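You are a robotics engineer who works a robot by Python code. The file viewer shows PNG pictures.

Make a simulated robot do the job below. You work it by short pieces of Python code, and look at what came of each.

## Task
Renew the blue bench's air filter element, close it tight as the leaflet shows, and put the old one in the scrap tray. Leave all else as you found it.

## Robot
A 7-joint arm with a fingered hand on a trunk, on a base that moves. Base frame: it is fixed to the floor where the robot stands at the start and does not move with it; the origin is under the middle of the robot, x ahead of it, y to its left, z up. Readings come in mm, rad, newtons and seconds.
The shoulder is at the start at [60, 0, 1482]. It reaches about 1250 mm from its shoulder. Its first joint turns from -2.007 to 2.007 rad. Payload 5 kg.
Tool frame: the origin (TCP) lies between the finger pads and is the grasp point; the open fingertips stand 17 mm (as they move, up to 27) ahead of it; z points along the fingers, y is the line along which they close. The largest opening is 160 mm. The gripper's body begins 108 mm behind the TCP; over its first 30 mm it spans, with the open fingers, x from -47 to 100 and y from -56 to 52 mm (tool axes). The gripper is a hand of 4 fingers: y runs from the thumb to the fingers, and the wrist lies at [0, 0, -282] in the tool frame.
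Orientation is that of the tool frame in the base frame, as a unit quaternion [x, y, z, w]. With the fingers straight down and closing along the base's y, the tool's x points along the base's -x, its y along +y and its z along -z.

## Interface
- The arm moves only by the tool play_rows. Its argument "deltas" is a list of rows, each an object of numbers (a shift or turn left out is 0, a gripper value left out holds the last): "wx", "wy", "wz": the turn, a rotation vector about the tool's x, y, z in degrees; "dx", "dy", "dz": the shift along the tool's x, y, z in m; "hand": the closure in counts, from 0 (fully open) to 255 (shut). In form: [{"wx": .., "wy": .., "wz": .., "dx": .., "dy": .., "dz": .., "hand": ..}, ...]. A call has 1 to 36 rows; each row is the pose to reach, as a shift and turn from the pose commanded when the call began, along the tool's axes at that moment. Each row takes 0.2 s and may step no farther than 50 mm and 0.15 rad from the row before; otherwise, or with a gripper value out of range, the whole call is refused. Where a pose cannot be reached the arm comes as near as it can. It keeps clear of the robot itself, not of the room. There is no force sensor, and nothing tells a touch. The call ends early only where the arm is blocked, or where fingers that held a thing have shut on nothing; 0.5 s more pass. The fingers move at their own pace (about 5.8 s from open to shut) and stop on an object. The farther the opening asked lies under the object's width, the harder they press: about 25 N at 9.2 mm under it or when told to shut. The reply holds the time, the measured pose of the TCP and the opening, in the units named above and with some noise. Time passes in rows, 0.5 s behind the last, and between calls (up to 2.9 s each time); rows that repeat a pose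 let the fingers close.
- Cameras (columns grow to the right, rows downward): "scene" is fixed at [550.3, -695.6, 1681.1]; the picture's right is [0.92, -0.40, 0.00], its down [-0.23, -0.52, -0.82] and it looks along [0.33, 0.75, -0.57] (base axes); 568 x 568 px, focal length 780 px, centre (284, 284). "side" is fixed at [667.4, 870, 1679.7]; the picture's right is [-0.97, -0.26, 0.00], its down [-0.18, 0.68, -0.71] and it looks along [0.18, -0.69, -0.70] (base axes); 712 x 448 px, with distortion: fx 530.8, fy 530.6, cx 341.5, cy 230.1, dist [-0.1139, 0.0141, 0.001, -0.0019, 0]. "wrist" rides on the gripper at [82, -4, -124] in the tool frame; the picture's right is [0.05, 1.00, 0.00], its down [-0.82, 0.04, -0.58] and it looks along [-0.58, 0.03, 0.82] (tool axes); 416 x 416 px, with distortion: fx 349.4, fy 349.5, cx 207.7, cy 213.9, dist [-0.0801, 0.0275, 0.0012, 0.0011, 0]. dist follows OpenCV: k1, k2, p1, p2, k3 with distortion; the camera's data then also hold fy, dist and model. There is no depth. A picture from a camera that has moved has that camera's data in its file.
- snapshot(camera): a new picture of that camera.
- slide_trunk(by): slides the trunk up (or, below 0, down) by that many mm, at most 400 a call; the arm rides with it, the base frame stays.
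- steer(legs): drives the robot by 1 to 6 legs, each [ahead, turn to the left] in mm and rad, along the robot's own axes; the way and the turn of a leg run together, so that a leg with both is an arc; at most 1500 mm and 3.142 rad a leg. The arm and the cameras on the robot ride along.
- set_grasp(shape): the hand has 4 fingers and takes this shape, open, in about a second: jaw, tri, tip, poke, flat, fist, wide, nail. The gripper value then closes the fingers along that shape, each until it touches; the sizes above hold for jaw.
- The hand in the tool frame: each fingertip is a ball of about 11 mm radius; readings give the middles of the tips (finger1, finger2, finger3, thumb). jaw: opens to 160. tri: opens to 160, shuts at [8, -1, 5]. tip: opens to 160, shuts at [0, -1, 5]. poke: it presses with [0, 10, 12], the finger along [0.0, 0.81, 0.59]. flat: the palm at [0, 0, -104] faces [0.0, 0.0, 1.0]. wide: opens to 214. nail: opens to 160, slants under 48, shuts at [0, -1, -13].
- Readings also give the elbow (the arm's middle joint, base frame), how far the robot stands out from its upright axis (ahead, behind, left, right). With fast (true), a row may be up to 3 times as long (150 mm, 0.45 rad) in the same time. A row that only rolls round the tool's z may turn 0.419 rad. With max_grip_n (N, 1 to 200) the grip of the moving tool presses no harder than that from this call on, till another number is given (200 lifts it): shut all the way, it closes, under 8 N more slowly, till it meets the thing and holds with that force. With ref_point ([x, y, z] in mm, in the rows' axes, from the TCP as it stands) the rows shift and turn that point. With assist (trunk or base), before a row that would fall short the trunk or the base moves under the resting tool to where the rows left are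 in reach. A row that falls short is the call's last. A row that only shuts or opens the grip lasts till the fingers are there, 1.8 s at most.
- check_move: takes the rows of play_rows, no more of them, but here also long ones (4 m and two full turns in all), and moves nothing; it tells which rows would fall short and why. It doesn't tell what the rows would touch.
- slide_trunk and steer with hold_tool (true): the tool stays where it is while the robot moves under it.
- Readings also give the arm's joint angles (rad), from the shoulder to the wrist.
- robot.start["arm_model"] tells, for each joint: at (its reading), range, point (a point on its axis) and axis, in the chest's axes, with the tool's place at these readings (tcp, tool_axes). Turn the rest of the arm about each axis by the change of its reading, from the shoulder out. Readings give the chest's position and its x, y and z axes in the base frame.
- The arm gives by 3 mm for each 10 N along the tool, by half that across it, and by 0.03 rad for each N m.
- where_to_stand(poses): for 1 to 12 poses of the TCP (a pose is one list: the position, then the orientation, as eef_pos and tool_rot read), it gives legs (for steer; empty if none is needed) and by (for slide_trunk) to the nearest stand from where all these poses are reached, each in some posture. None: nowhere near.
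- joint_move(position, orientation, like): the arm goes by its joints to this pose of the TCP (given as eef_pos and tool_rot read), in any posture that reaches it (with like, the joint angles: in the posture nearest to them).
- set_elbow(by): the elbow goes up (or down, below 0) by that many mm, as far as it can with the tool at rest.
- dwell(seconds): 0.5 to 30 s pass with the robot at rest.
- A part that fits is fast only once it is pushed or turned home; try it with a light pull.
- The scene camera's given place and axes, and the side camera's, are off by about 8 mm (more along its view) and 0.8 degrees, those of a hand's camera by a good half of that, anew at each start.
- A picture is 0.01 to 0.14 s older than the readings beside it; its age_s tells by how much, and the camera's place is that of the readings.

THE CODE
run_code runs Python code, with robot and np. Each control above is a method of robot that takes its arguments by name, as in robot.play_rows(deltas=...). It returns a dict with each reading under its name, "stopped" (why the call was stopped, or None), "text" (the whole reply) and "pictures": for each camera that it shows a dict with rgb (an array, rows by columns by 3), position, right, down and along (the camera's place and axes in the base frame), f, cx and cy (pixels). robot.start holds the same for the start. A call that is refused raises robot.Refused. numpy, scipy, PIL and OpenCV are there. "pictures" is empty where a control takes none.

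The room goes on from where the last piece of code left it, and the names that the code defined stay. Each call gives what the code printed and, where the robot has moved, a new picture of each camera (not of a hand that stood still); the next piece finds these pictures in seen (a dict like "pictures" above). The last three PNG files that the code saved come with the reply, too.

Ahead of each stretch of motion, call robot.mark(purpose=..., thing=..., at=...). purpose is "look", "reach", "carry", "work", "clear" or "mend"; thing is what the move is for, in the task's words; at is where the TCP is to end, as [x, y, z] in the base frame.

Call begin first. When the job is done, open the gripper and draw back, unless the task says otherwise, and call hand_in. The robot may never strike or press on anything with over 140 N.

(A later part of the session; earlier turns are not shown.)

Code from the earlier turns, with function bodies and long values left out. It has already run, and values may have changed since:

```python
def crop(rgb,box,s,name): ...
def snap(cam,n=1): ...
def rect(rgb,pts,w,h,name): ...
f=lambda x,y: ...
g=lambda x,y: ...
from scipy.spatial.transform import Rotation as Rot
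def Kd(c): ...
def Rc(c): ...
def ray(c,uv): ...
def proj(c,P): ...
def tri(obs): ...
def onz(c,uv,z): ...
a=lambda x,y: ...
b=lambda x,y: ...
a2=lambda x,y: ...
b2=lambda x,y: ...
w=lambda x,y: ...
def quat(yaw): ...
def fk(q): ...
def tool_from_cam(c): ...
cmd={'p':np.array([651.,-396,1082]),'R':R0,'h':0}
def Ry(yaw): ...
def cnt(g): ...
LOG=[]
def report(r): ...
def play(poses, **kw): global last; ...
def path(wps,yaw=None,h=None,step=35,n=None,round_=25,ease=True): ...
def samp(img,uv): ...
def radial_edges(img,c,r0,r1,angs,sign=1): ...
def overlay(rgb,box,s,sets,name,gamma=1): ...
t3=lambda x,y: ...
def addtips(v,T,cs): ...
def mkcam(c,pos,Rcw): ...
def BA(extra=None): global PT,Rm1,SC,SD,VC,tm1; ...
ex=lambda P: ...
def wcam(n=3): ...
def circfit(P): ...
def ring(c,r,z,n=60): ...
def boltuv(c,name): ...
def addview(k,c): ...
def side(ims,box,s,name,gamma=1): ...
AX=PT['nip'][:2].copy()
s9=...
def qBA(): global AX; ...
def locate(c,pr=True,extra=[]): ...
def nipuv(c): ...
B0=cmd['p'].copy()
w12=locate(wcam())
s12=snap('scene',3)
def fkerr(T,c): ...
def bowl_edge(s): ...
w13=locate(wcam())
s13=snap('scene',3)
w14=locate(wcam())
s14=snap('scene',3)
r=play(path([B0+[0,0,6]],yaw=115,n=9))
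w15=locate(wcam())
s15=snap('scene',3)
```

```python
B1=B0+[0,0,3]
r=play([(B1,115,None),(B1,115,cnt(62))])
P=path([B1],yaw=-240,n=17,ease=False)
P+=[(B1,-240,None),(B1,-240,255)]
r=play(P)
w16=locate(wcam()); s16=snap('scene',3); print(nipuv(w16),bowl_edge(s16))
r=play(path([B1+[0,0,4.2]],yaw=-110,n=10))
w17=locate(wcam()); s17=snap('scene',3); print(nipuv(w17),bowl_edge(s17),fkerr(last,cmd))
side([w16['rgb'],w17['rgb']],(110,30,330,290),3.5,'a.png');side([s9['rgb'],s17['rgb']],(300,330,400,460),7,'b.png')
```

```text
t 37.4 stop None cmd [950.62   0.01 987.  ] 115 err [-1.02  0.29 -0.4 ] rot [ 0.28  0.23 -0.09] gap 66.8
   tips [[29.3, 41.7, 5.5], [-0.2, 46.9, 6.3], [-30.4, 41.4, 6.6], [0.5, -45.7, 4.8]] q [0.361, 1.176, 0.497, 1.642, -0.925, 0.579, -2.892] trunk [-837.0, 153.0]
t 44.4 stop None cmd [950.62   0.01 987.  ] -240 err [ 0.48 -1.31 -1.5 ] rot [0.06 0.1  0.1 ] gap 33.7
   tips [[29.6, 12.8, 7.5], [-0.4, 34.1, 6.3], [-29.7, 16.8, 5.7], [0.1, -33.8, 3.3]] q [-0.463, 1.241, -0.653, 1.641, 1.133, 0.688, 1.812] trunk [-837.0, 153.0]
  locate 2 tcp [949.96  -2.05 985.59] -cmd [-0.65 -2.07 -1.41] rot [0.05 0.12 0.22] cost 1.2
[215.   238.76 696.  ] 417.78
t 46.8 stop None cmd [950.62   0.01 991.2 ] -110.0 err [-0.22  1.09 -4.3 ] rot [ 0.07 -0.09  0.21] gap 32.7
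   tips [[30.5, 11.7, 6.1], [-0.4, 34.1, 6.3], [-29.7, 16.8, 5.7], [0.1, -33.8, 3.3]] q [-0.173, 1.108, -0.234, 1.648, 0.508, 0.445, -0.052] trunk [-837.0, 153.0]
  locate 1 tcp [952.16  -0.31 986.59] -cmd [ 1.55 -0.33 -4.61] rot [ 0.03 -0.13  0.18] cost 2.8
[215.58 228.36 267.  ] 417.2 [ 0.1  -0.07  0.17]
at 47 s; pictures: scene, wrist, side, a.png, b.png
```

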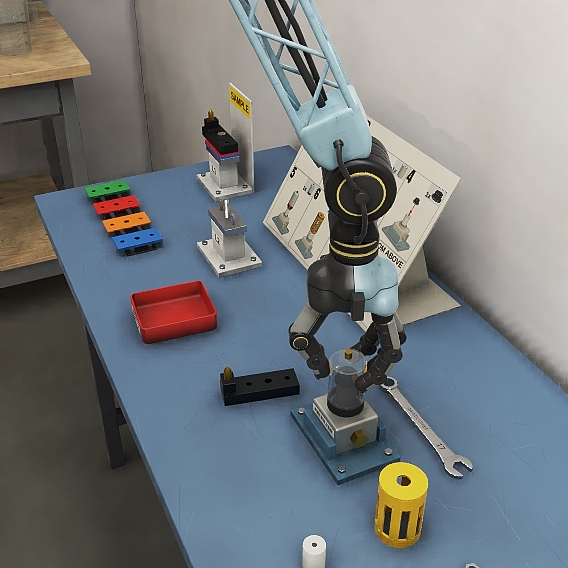

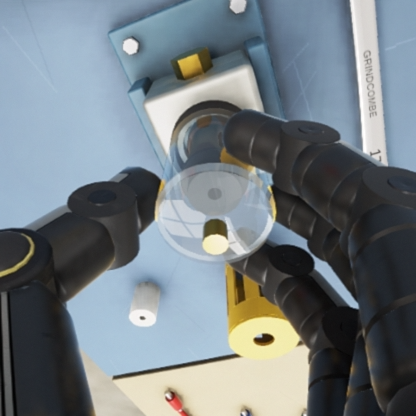

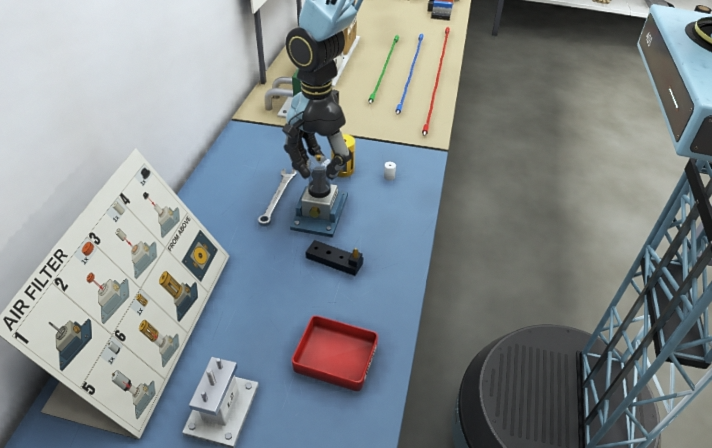

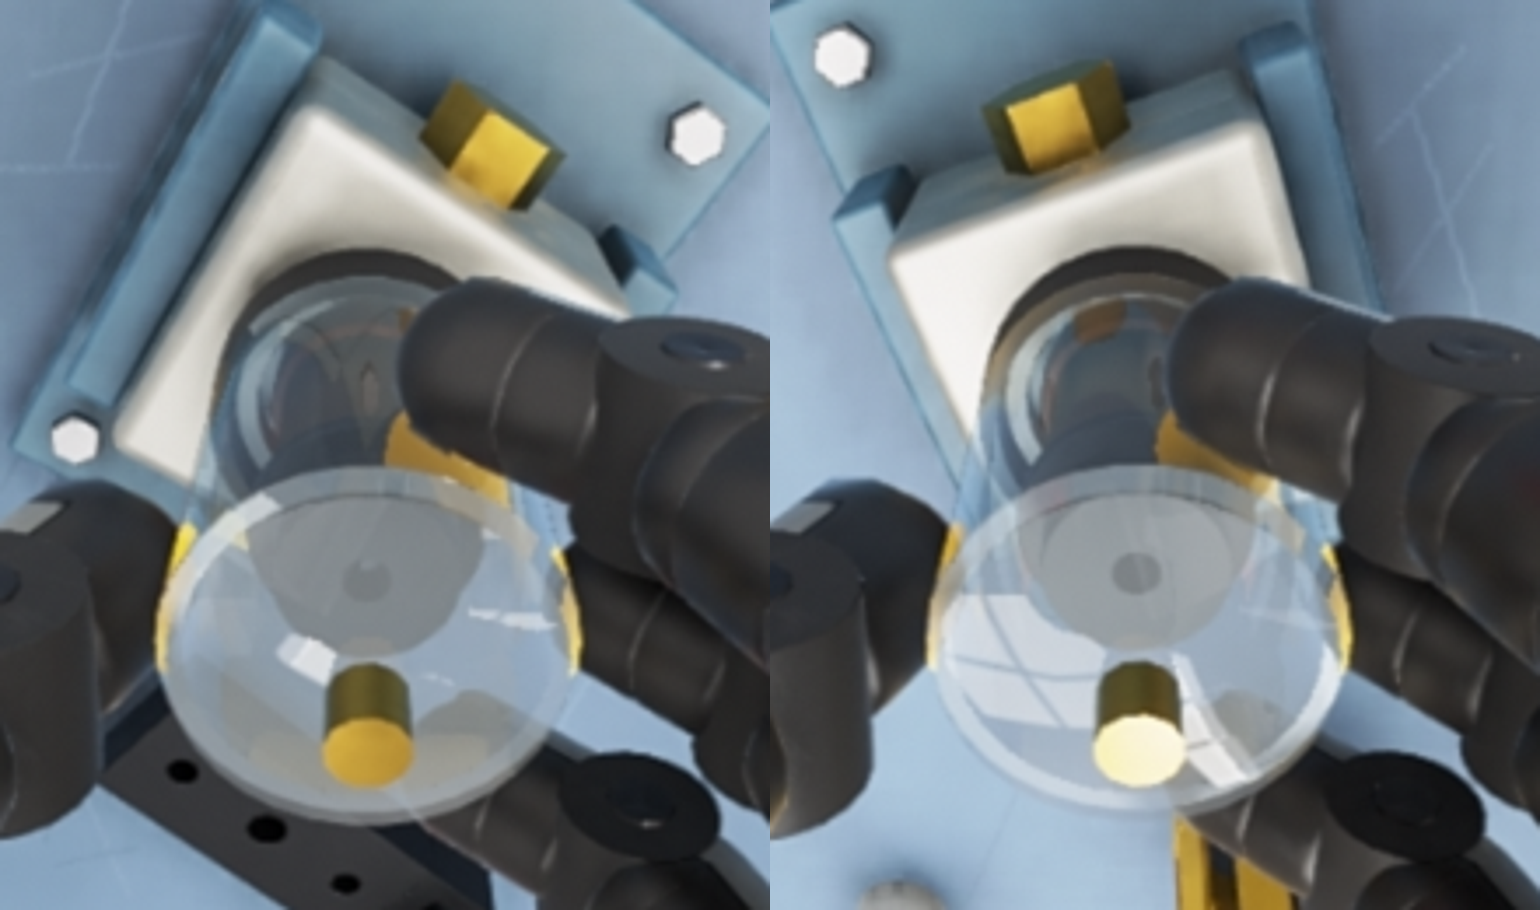

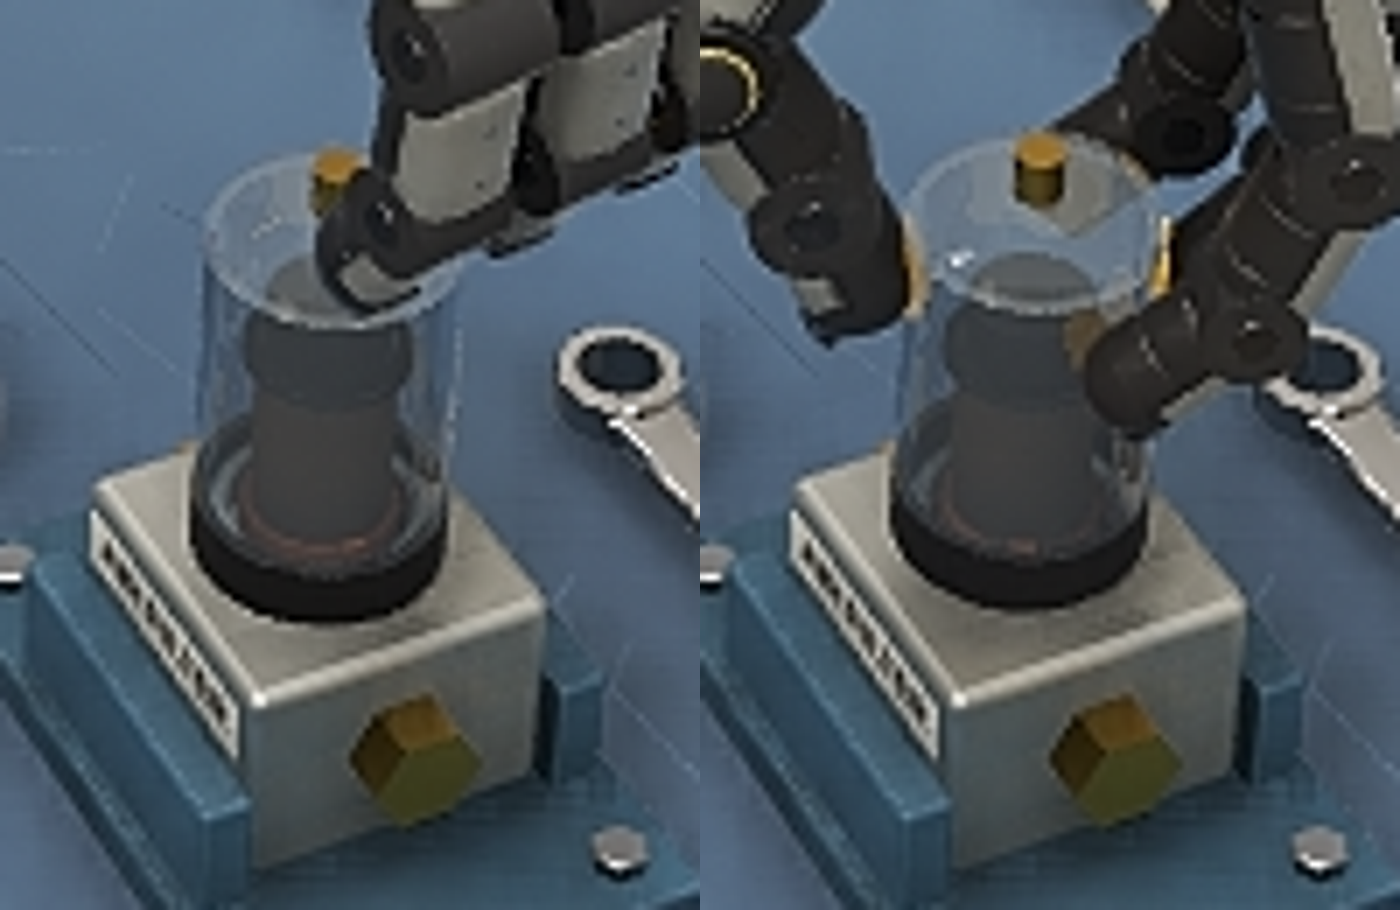

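```python
r=play(path([B1+[0,0,5]],yaw=0,n=8))
w18=locate(wcam()); s18=snap('scene',3); print(nipuv(w18),bowl_edge(s18),fkerr(last,cmd))
if bowl_edge(s18)>416.3:
    r=play(path([B1+[0,0,5.8]],yaw=118,n=8))
    w18b=locate(wcam()); s18=snap('scene',3); print(nipuv(w18b),bowl_edge(s18),fkerr(last,cmd))
side([s9['rgb'],s18['rgb']],(300,330,400,460),7,'b.png')
```

```text
t 48.8 stop None cmd [950.62   0.01 992.  ] 0.0 err [-1.32 -1.11 -5.1 ] rot [0.   0.   0.23] gap 32.6
   tips [[30.5, 11.7, 6.1], [-0.4, 34.1, 6.3], [-29.3, 16.3, 6.0], [0.1, -33.8, 3.3]] q [0.091, 1.093, 0.12, 1.648, -0.267, 0.417, -1.363] trunk [-837.0, 153.0]
  locate 3 tcp [949.45  -0.24 988.04] -cmd [-1.16 -0.26 -3.96] rot [ 0.01 -0.01  0.18] cost 1.2
[215.58 237.61 681.  ] 417.04 [-0.06  0.05  0.11]
t 50.9 stop None cmd [950.62   0.01 992.8 ] 118.0 err [-0.12 -1.11 -4.4 ] rot [0.16 0.04 0.25] gap 32.1
   tips [[30.5, 11.7, 6.1], [-0.4, 34.1, 6.3], [-29.9, 15.9, 5.8], [0.1, -33.8, 3.3]] q [0.391, 1.187, 0.541, 1.642, -0.981, 0.609, -2.918] trunk [-837.0, 153.0]
  locate 2 tcp [949.32  -1.86 989.05] -cmd [-1.3  -1.87 -3.75] rot [0.13 0.07 0.1 ] cost 1.7
[215.64 237.86 688.  ] 417.04 [0.15 0.07 0.29]
at 51 s; pictures: scene, wrist, side, b.png
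```

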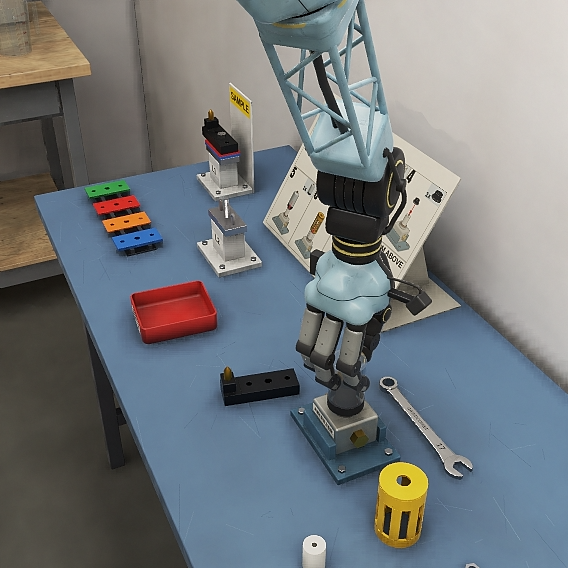

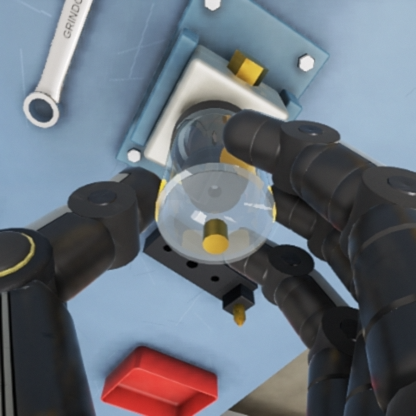

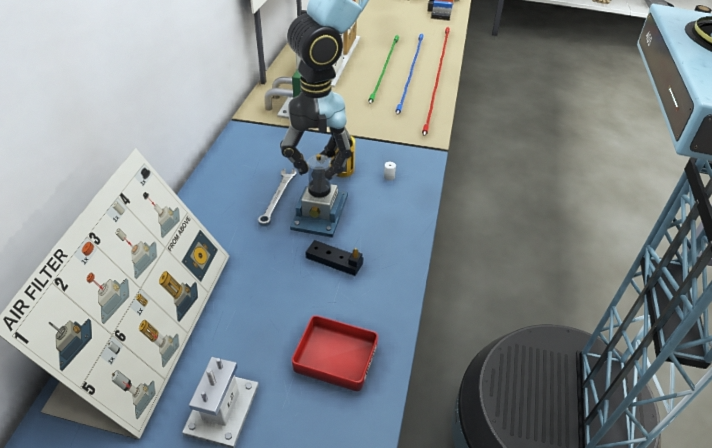

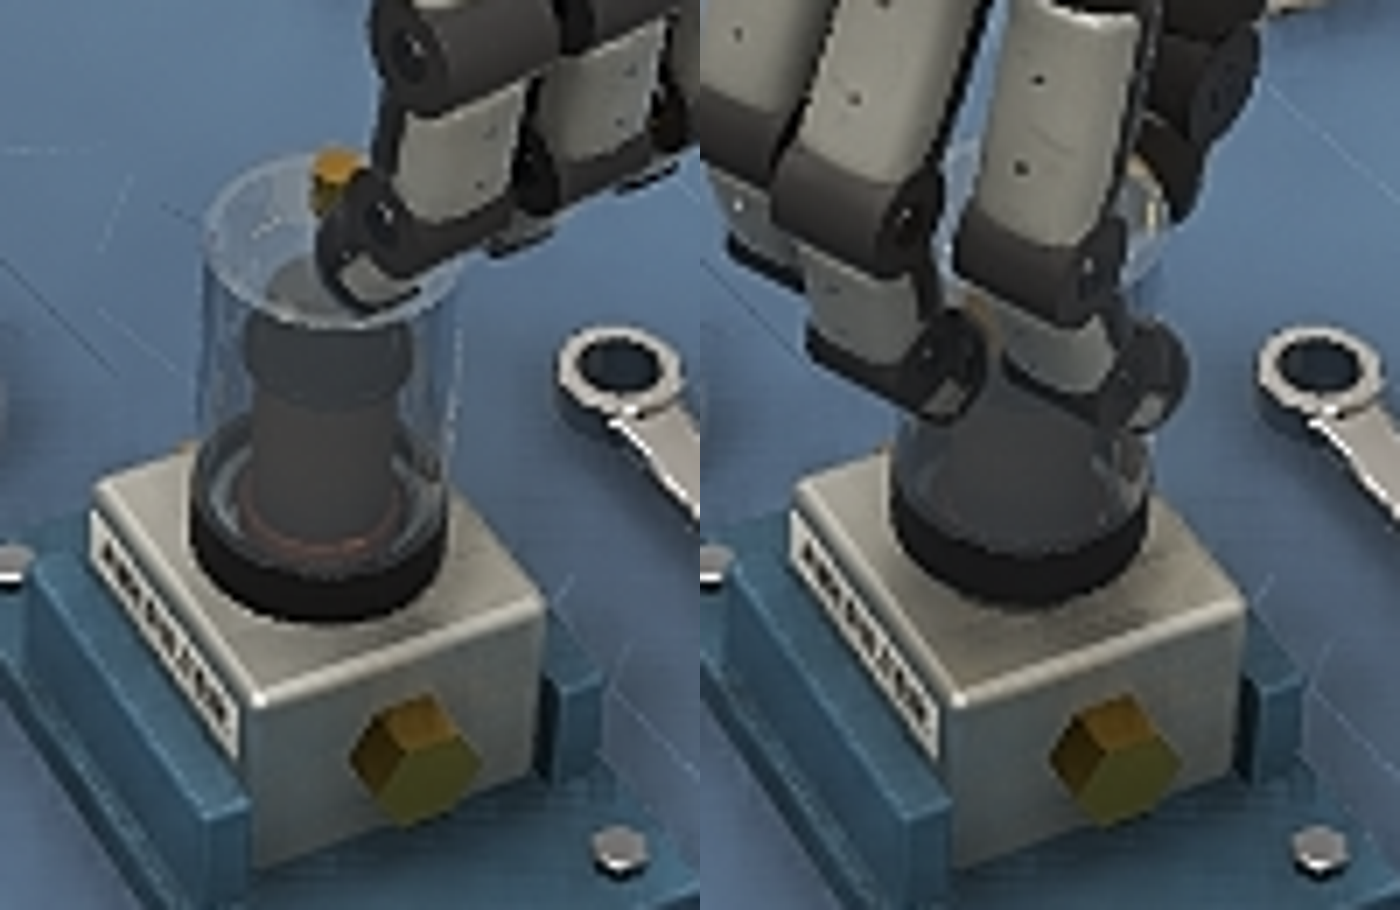

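```python
B2=B0+[-0.3,-0.3,6]
r=play([(B2,118,None),(B2,118,cnt(62))]+[(B2,118-358*k/16,None) for k in range(1,17)]+[(B2,-240,255)])
w19=locate(wcam()); s19=snap('scene',3); print(nipuv(w19),bowl_edge(s19))
r=play(path([B2+[0,0,4.2]],yaw=-150,n=7))
w20=locate(wcam()); s20=snap('scene',3); print(nipuv(w20),bowl_edge(s20),fkerr(last,cmd))
side([w19['rgb'],w20['rgb']],(110,30,330,290),3.5,'a.png');side([s19['rgb'],s20['rgb']],(300,330,400,460),7,'b.png')
```

```text
t 58.5 stop None cmd [950.32  -0.29 990.  ] -240 err [-1.42  0.39 -1.3 ] rot [ 0.16  0.04 -0.  ] gap 32.1
   tips [[30.1, 10.5, 6.6], [-0.1, 32.7, 6.0], [-29.6, 14.9, 6.2], [-0.1, -34.7, 3.5]] q [-0.466, 1.237, -0.656, 1.644, 1.131, 0.693, 1.813] trunk [-837.0, 153.0]
  locate 2 tcp [948.16  -2.09 988.93] -cmd [-2.15 -1.8  -1.07] rot [0.11 0.06 0.1 ] cost 3.0
[212.07 236.82 691.  ] 417.02
t 60.5 stop None cmd [950.32  -0.29 994.2 ] -150.0 err [-1.42 -0.91 -0.3 ] rot [-0.08 -0.14  0.38] gap 33.0
   tips [[30.6, 12.6, 6.9], [-0.1, 32.7, 6.0], [-29.6, 14.9, 6.2], [-0.1, -34.7, 3.5]] q [-0.284, 1.126, -0.387, 1.655, 0.756, 0.513, 0.464] trunk [-837.0, 153.0]
  locate 2 tcp [949.05  -2.92 993.35] -cmd [-1.27 -2.63 -0.85] rot [-0.12 -0.14  0.44] cost 1.8
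[212.83 235.44 578.  ] 416.96 [-0.24 -0.14  0.38]
at 60 s; pictures: scene, wrist, side, a.png, b.png
```

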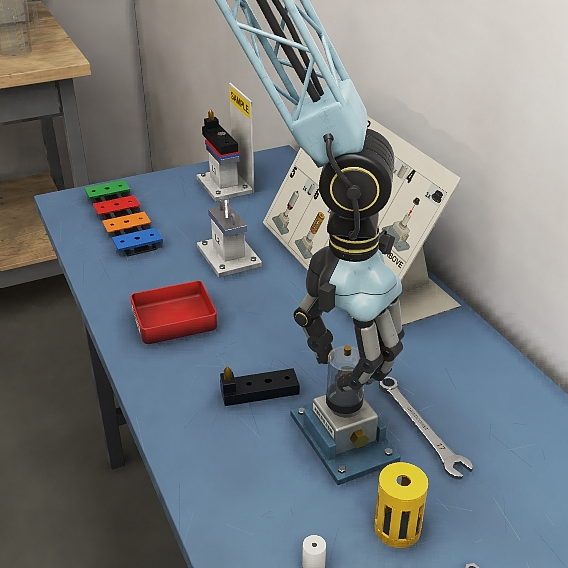

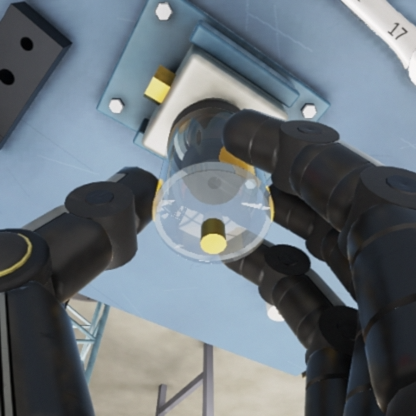

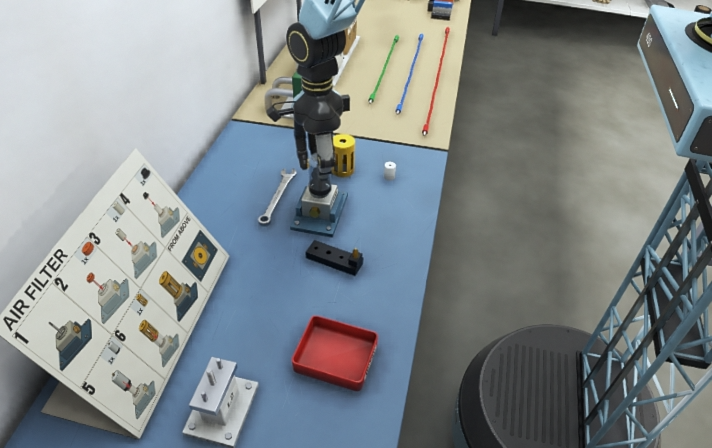

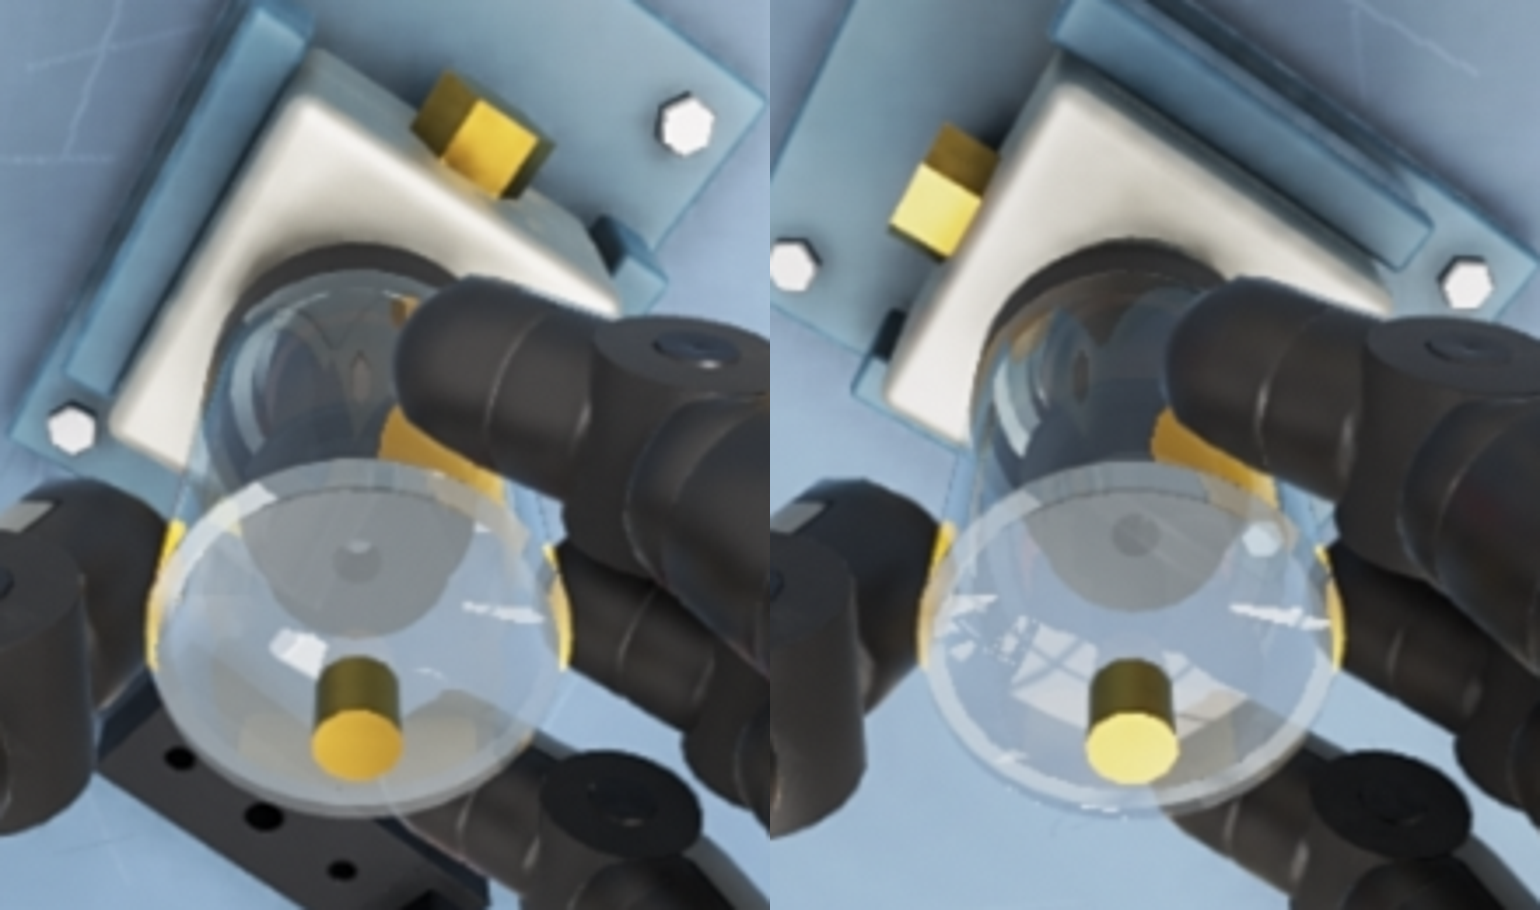

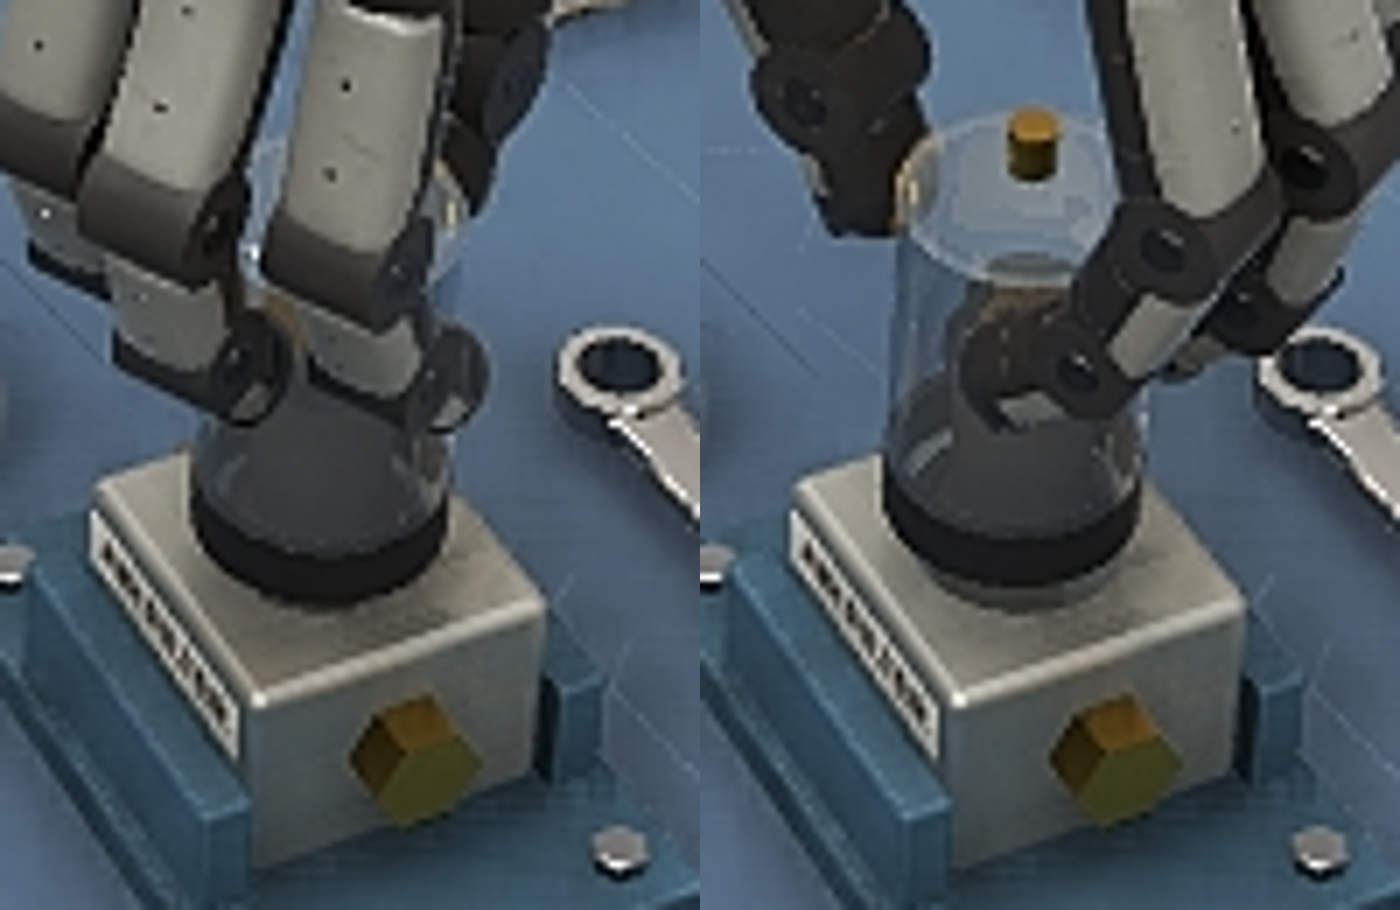

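```python
ZT=849.9
PB=np.array([790,30,920.])
robot.mark(purpose='carry',thing='bowl (set aside)',at=list(PB))
P=path([[950.8,0.5,1078],[790,30,1040],[790,30,932]],step=26,round_=20)
n=len(P)
P=[(p,-150-30*np.clip((i-4)/(n-7),0,1),None) for i,(p,_,_) in enumerate(P)]
P+=[(PB+[0,0,d],-180,None) for d in (7,3,0)]
r=play(P)
w21=wcam(); s21=snap('scene',6); d21=snap('side',6)
side([w20['rgb'],w21['rgb']],(110,30,330,290),3.5,'a.png')
overlay(s21['rgb'],(300,330,400,460),9,[proj(SC,[[*AX,z] for z in range(910,1001,10)])],'b.png',gamma=.6); crop(d21['rgb'],(280,120,440,260),7,'c.png')
```

```text
t 64.3 stop None cmd [790.  30. 920.] -180 err [-0.4  0.3 -1. ] rot [ 0.11 -0.23  0.11] gap 33.2
   tips [[30.5, 10.9, 6.8], [-0.1, 32.7, 6.0], [-29.6, 14.9, 6.2], [-0.6, -36.7, 4.0]] q [-0.112, 1.121, -0.061, 1.993, 1.131, 0.063, 0.522] trunk [-837.0, 153.0]
at 64 s; pictures: scene, wrist, side, a.png, b.png, c.png
```

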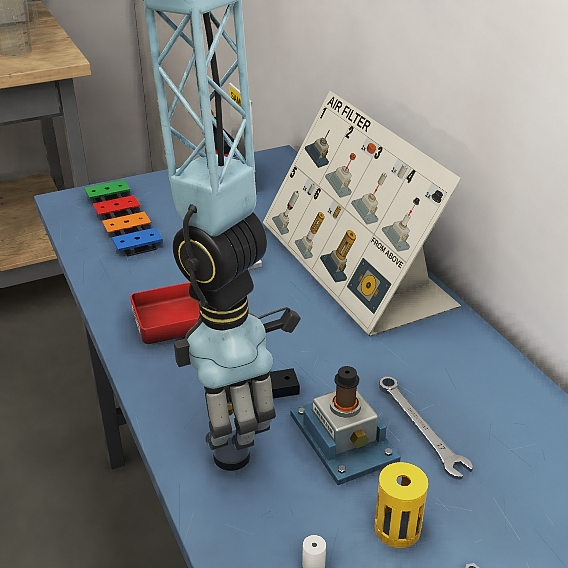

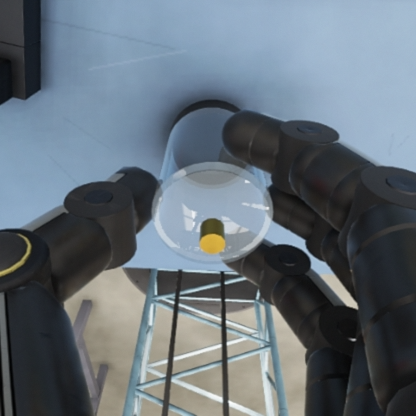

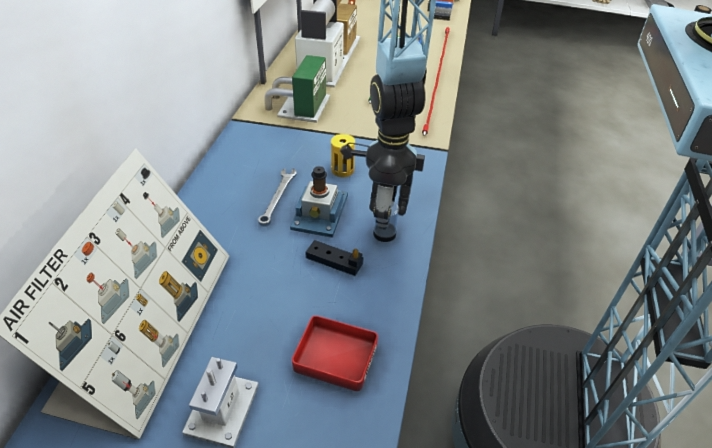

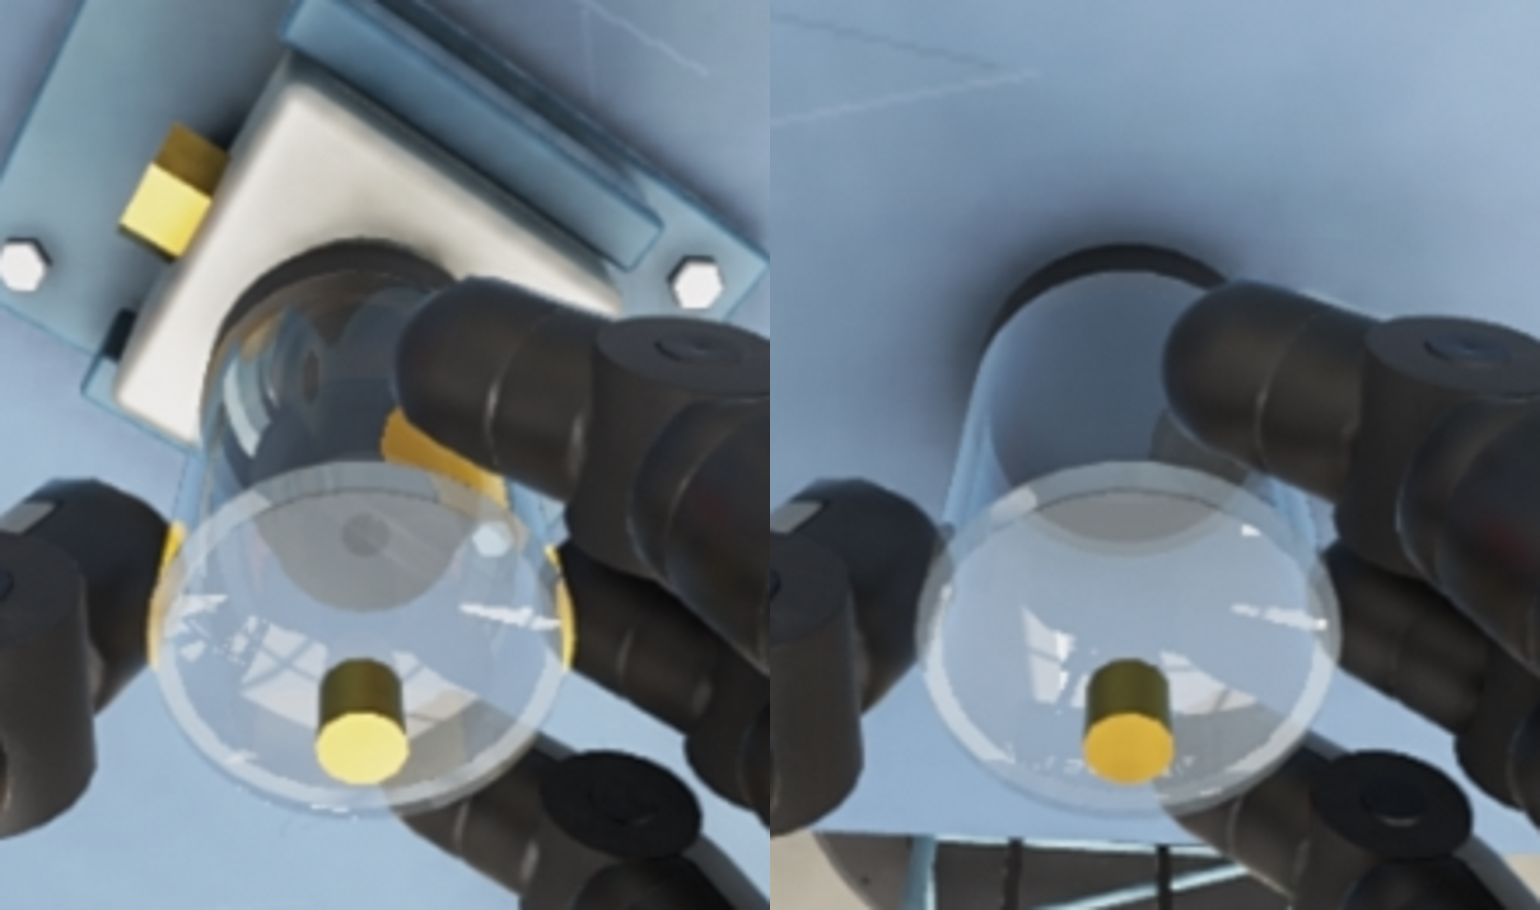

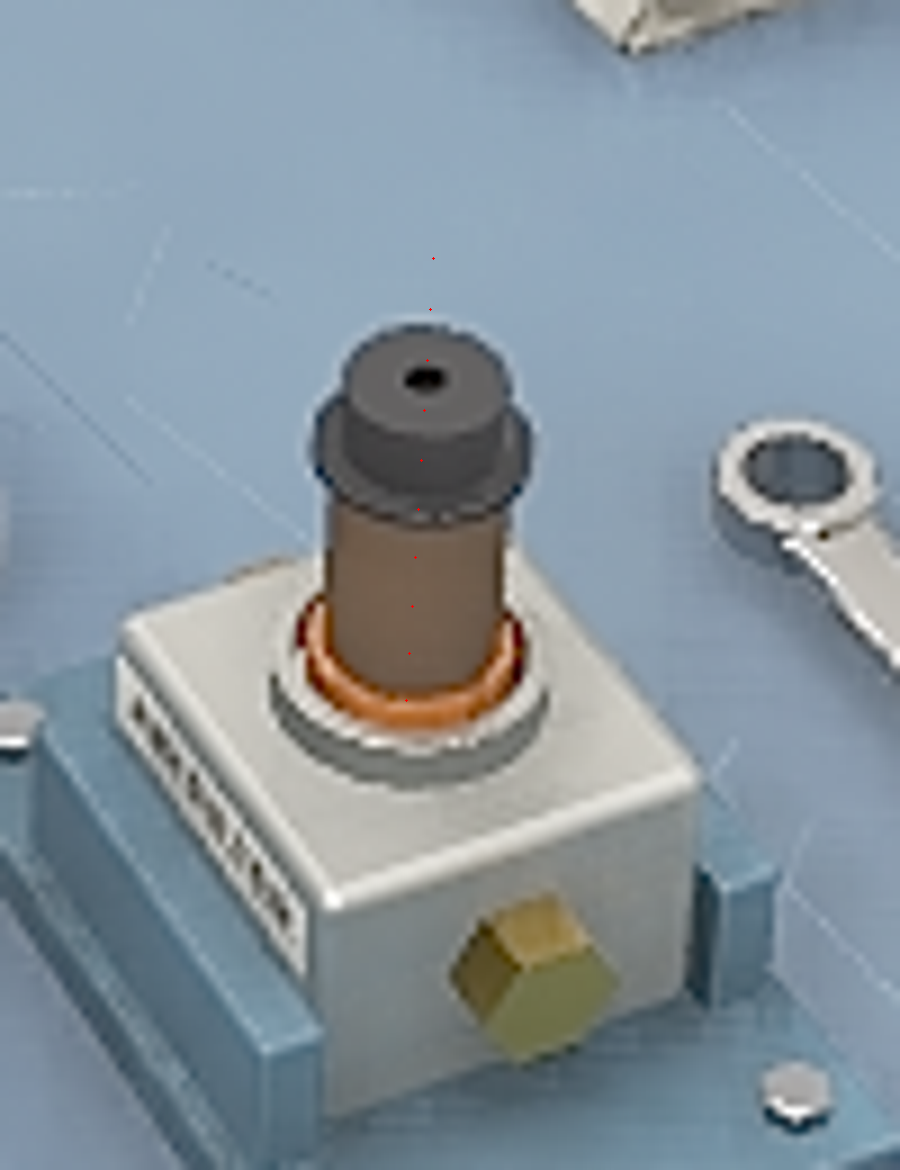

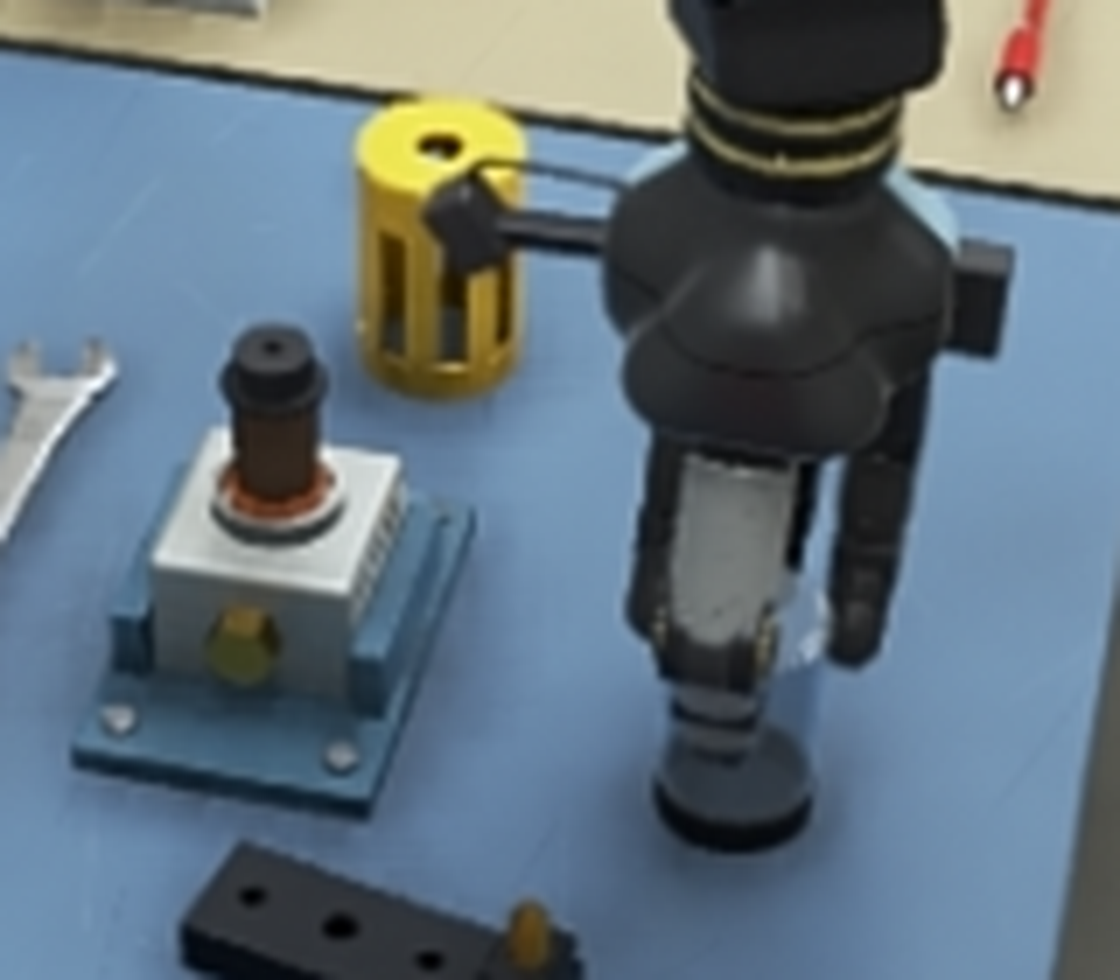

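```python
robot.mark(purpose='clear',thing='bowl',at=list(PB))
r=play([(cmd['p'],-180,cnt(62))])
w22=wcam(); print(nipuv(w21),nipuv(w22))
r=robot.set_grasp(shape='tip'); last=r; report(r); cmd['h']=0
w22b=wcam(); print(nipuv(w22b))
robot.mark(purpose='reach',thing='black baffle on the element',at=[950,-1,979])
P=path([[790,30,1020],[950.5,-0.5,1020]],yaw=-205,n=15,round_=60)
P=[(p,y,cnt(50)) for p,y,_ in P]
r=play(P)
w23=locate(wcam()); s23=snap('scene',3)
overlay(w23['rgb'],(110,30,330,290),5,[proj(w23,ring(AX,12,976.5)),proj(w23,ring(AX,16.5,964.5)),proj(w23,ring(AX,14,924))],'a.png',gamma=.7)
crop(w22b['rgb'],(0,0,416,416),3,'b.png')
```

```text
t 66.0 stop None cmd [790.  30. 920.] -180 err [-1.  -0.4 -0.6] rot [ 0.23 -0.23  0.11] gap 66.9
   tips [[30.2, 42.1, 6.2], [0.2, 44.2, 5.7], [-30.3, 41.3, 6.3], [0.4, -47.1, 3.3]] q [-0.108, 1.121, -0.058, 1.993, 1.131, 0.061, 0.52] trunk [-837.0, 153.0]
[212.43 237.67 662.  ] [215.55 238.03 666.  ]
t 67.0 stop None cmd [790.  30. 920.] -180 err [-1.  -0.4 -0.5] rot [ 0.23 -0.23  0.11] gap 159.8
   tips [[30.7, 122.2, -11.4], [0.3, 89.5, 6.9], [-29.4, 116.8, -7.8], [0.1, -89.9, 6.2]] q [-0.108, 1.121, -0.058, 1.993, 1.131, 0.061, 0.522] trunk [-837.0, 153.0]
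[215.58 238.02 662.  ]
t 70.7 stop None cmd [ 950.5   -0.5 1020. ] -205.0 err [ 0.  -0.1 -1.3] rot [-0.02 -0.11  0.18] gap 50.8
   tips [[29.8, 125.1, -15.3], [-0.3, 36.0, 5.8], [-29.1, 125.1, -15.1], [0.2, -38.3, 4.1]] q [-0.424, 1.154, -0.595, 1.67, 1.005, 0.653, 1.267] trunk [-837.0, 153.0]
  locate 4 tcp [ 948.56   -2.05 1019.13] -cmd [-1.94 -1.55 -0.87] rot [-0.04 -0.04  0.2 ] cost 5.1
at 71 s; pictures: scene, wrist, side, a.png, b.png
```

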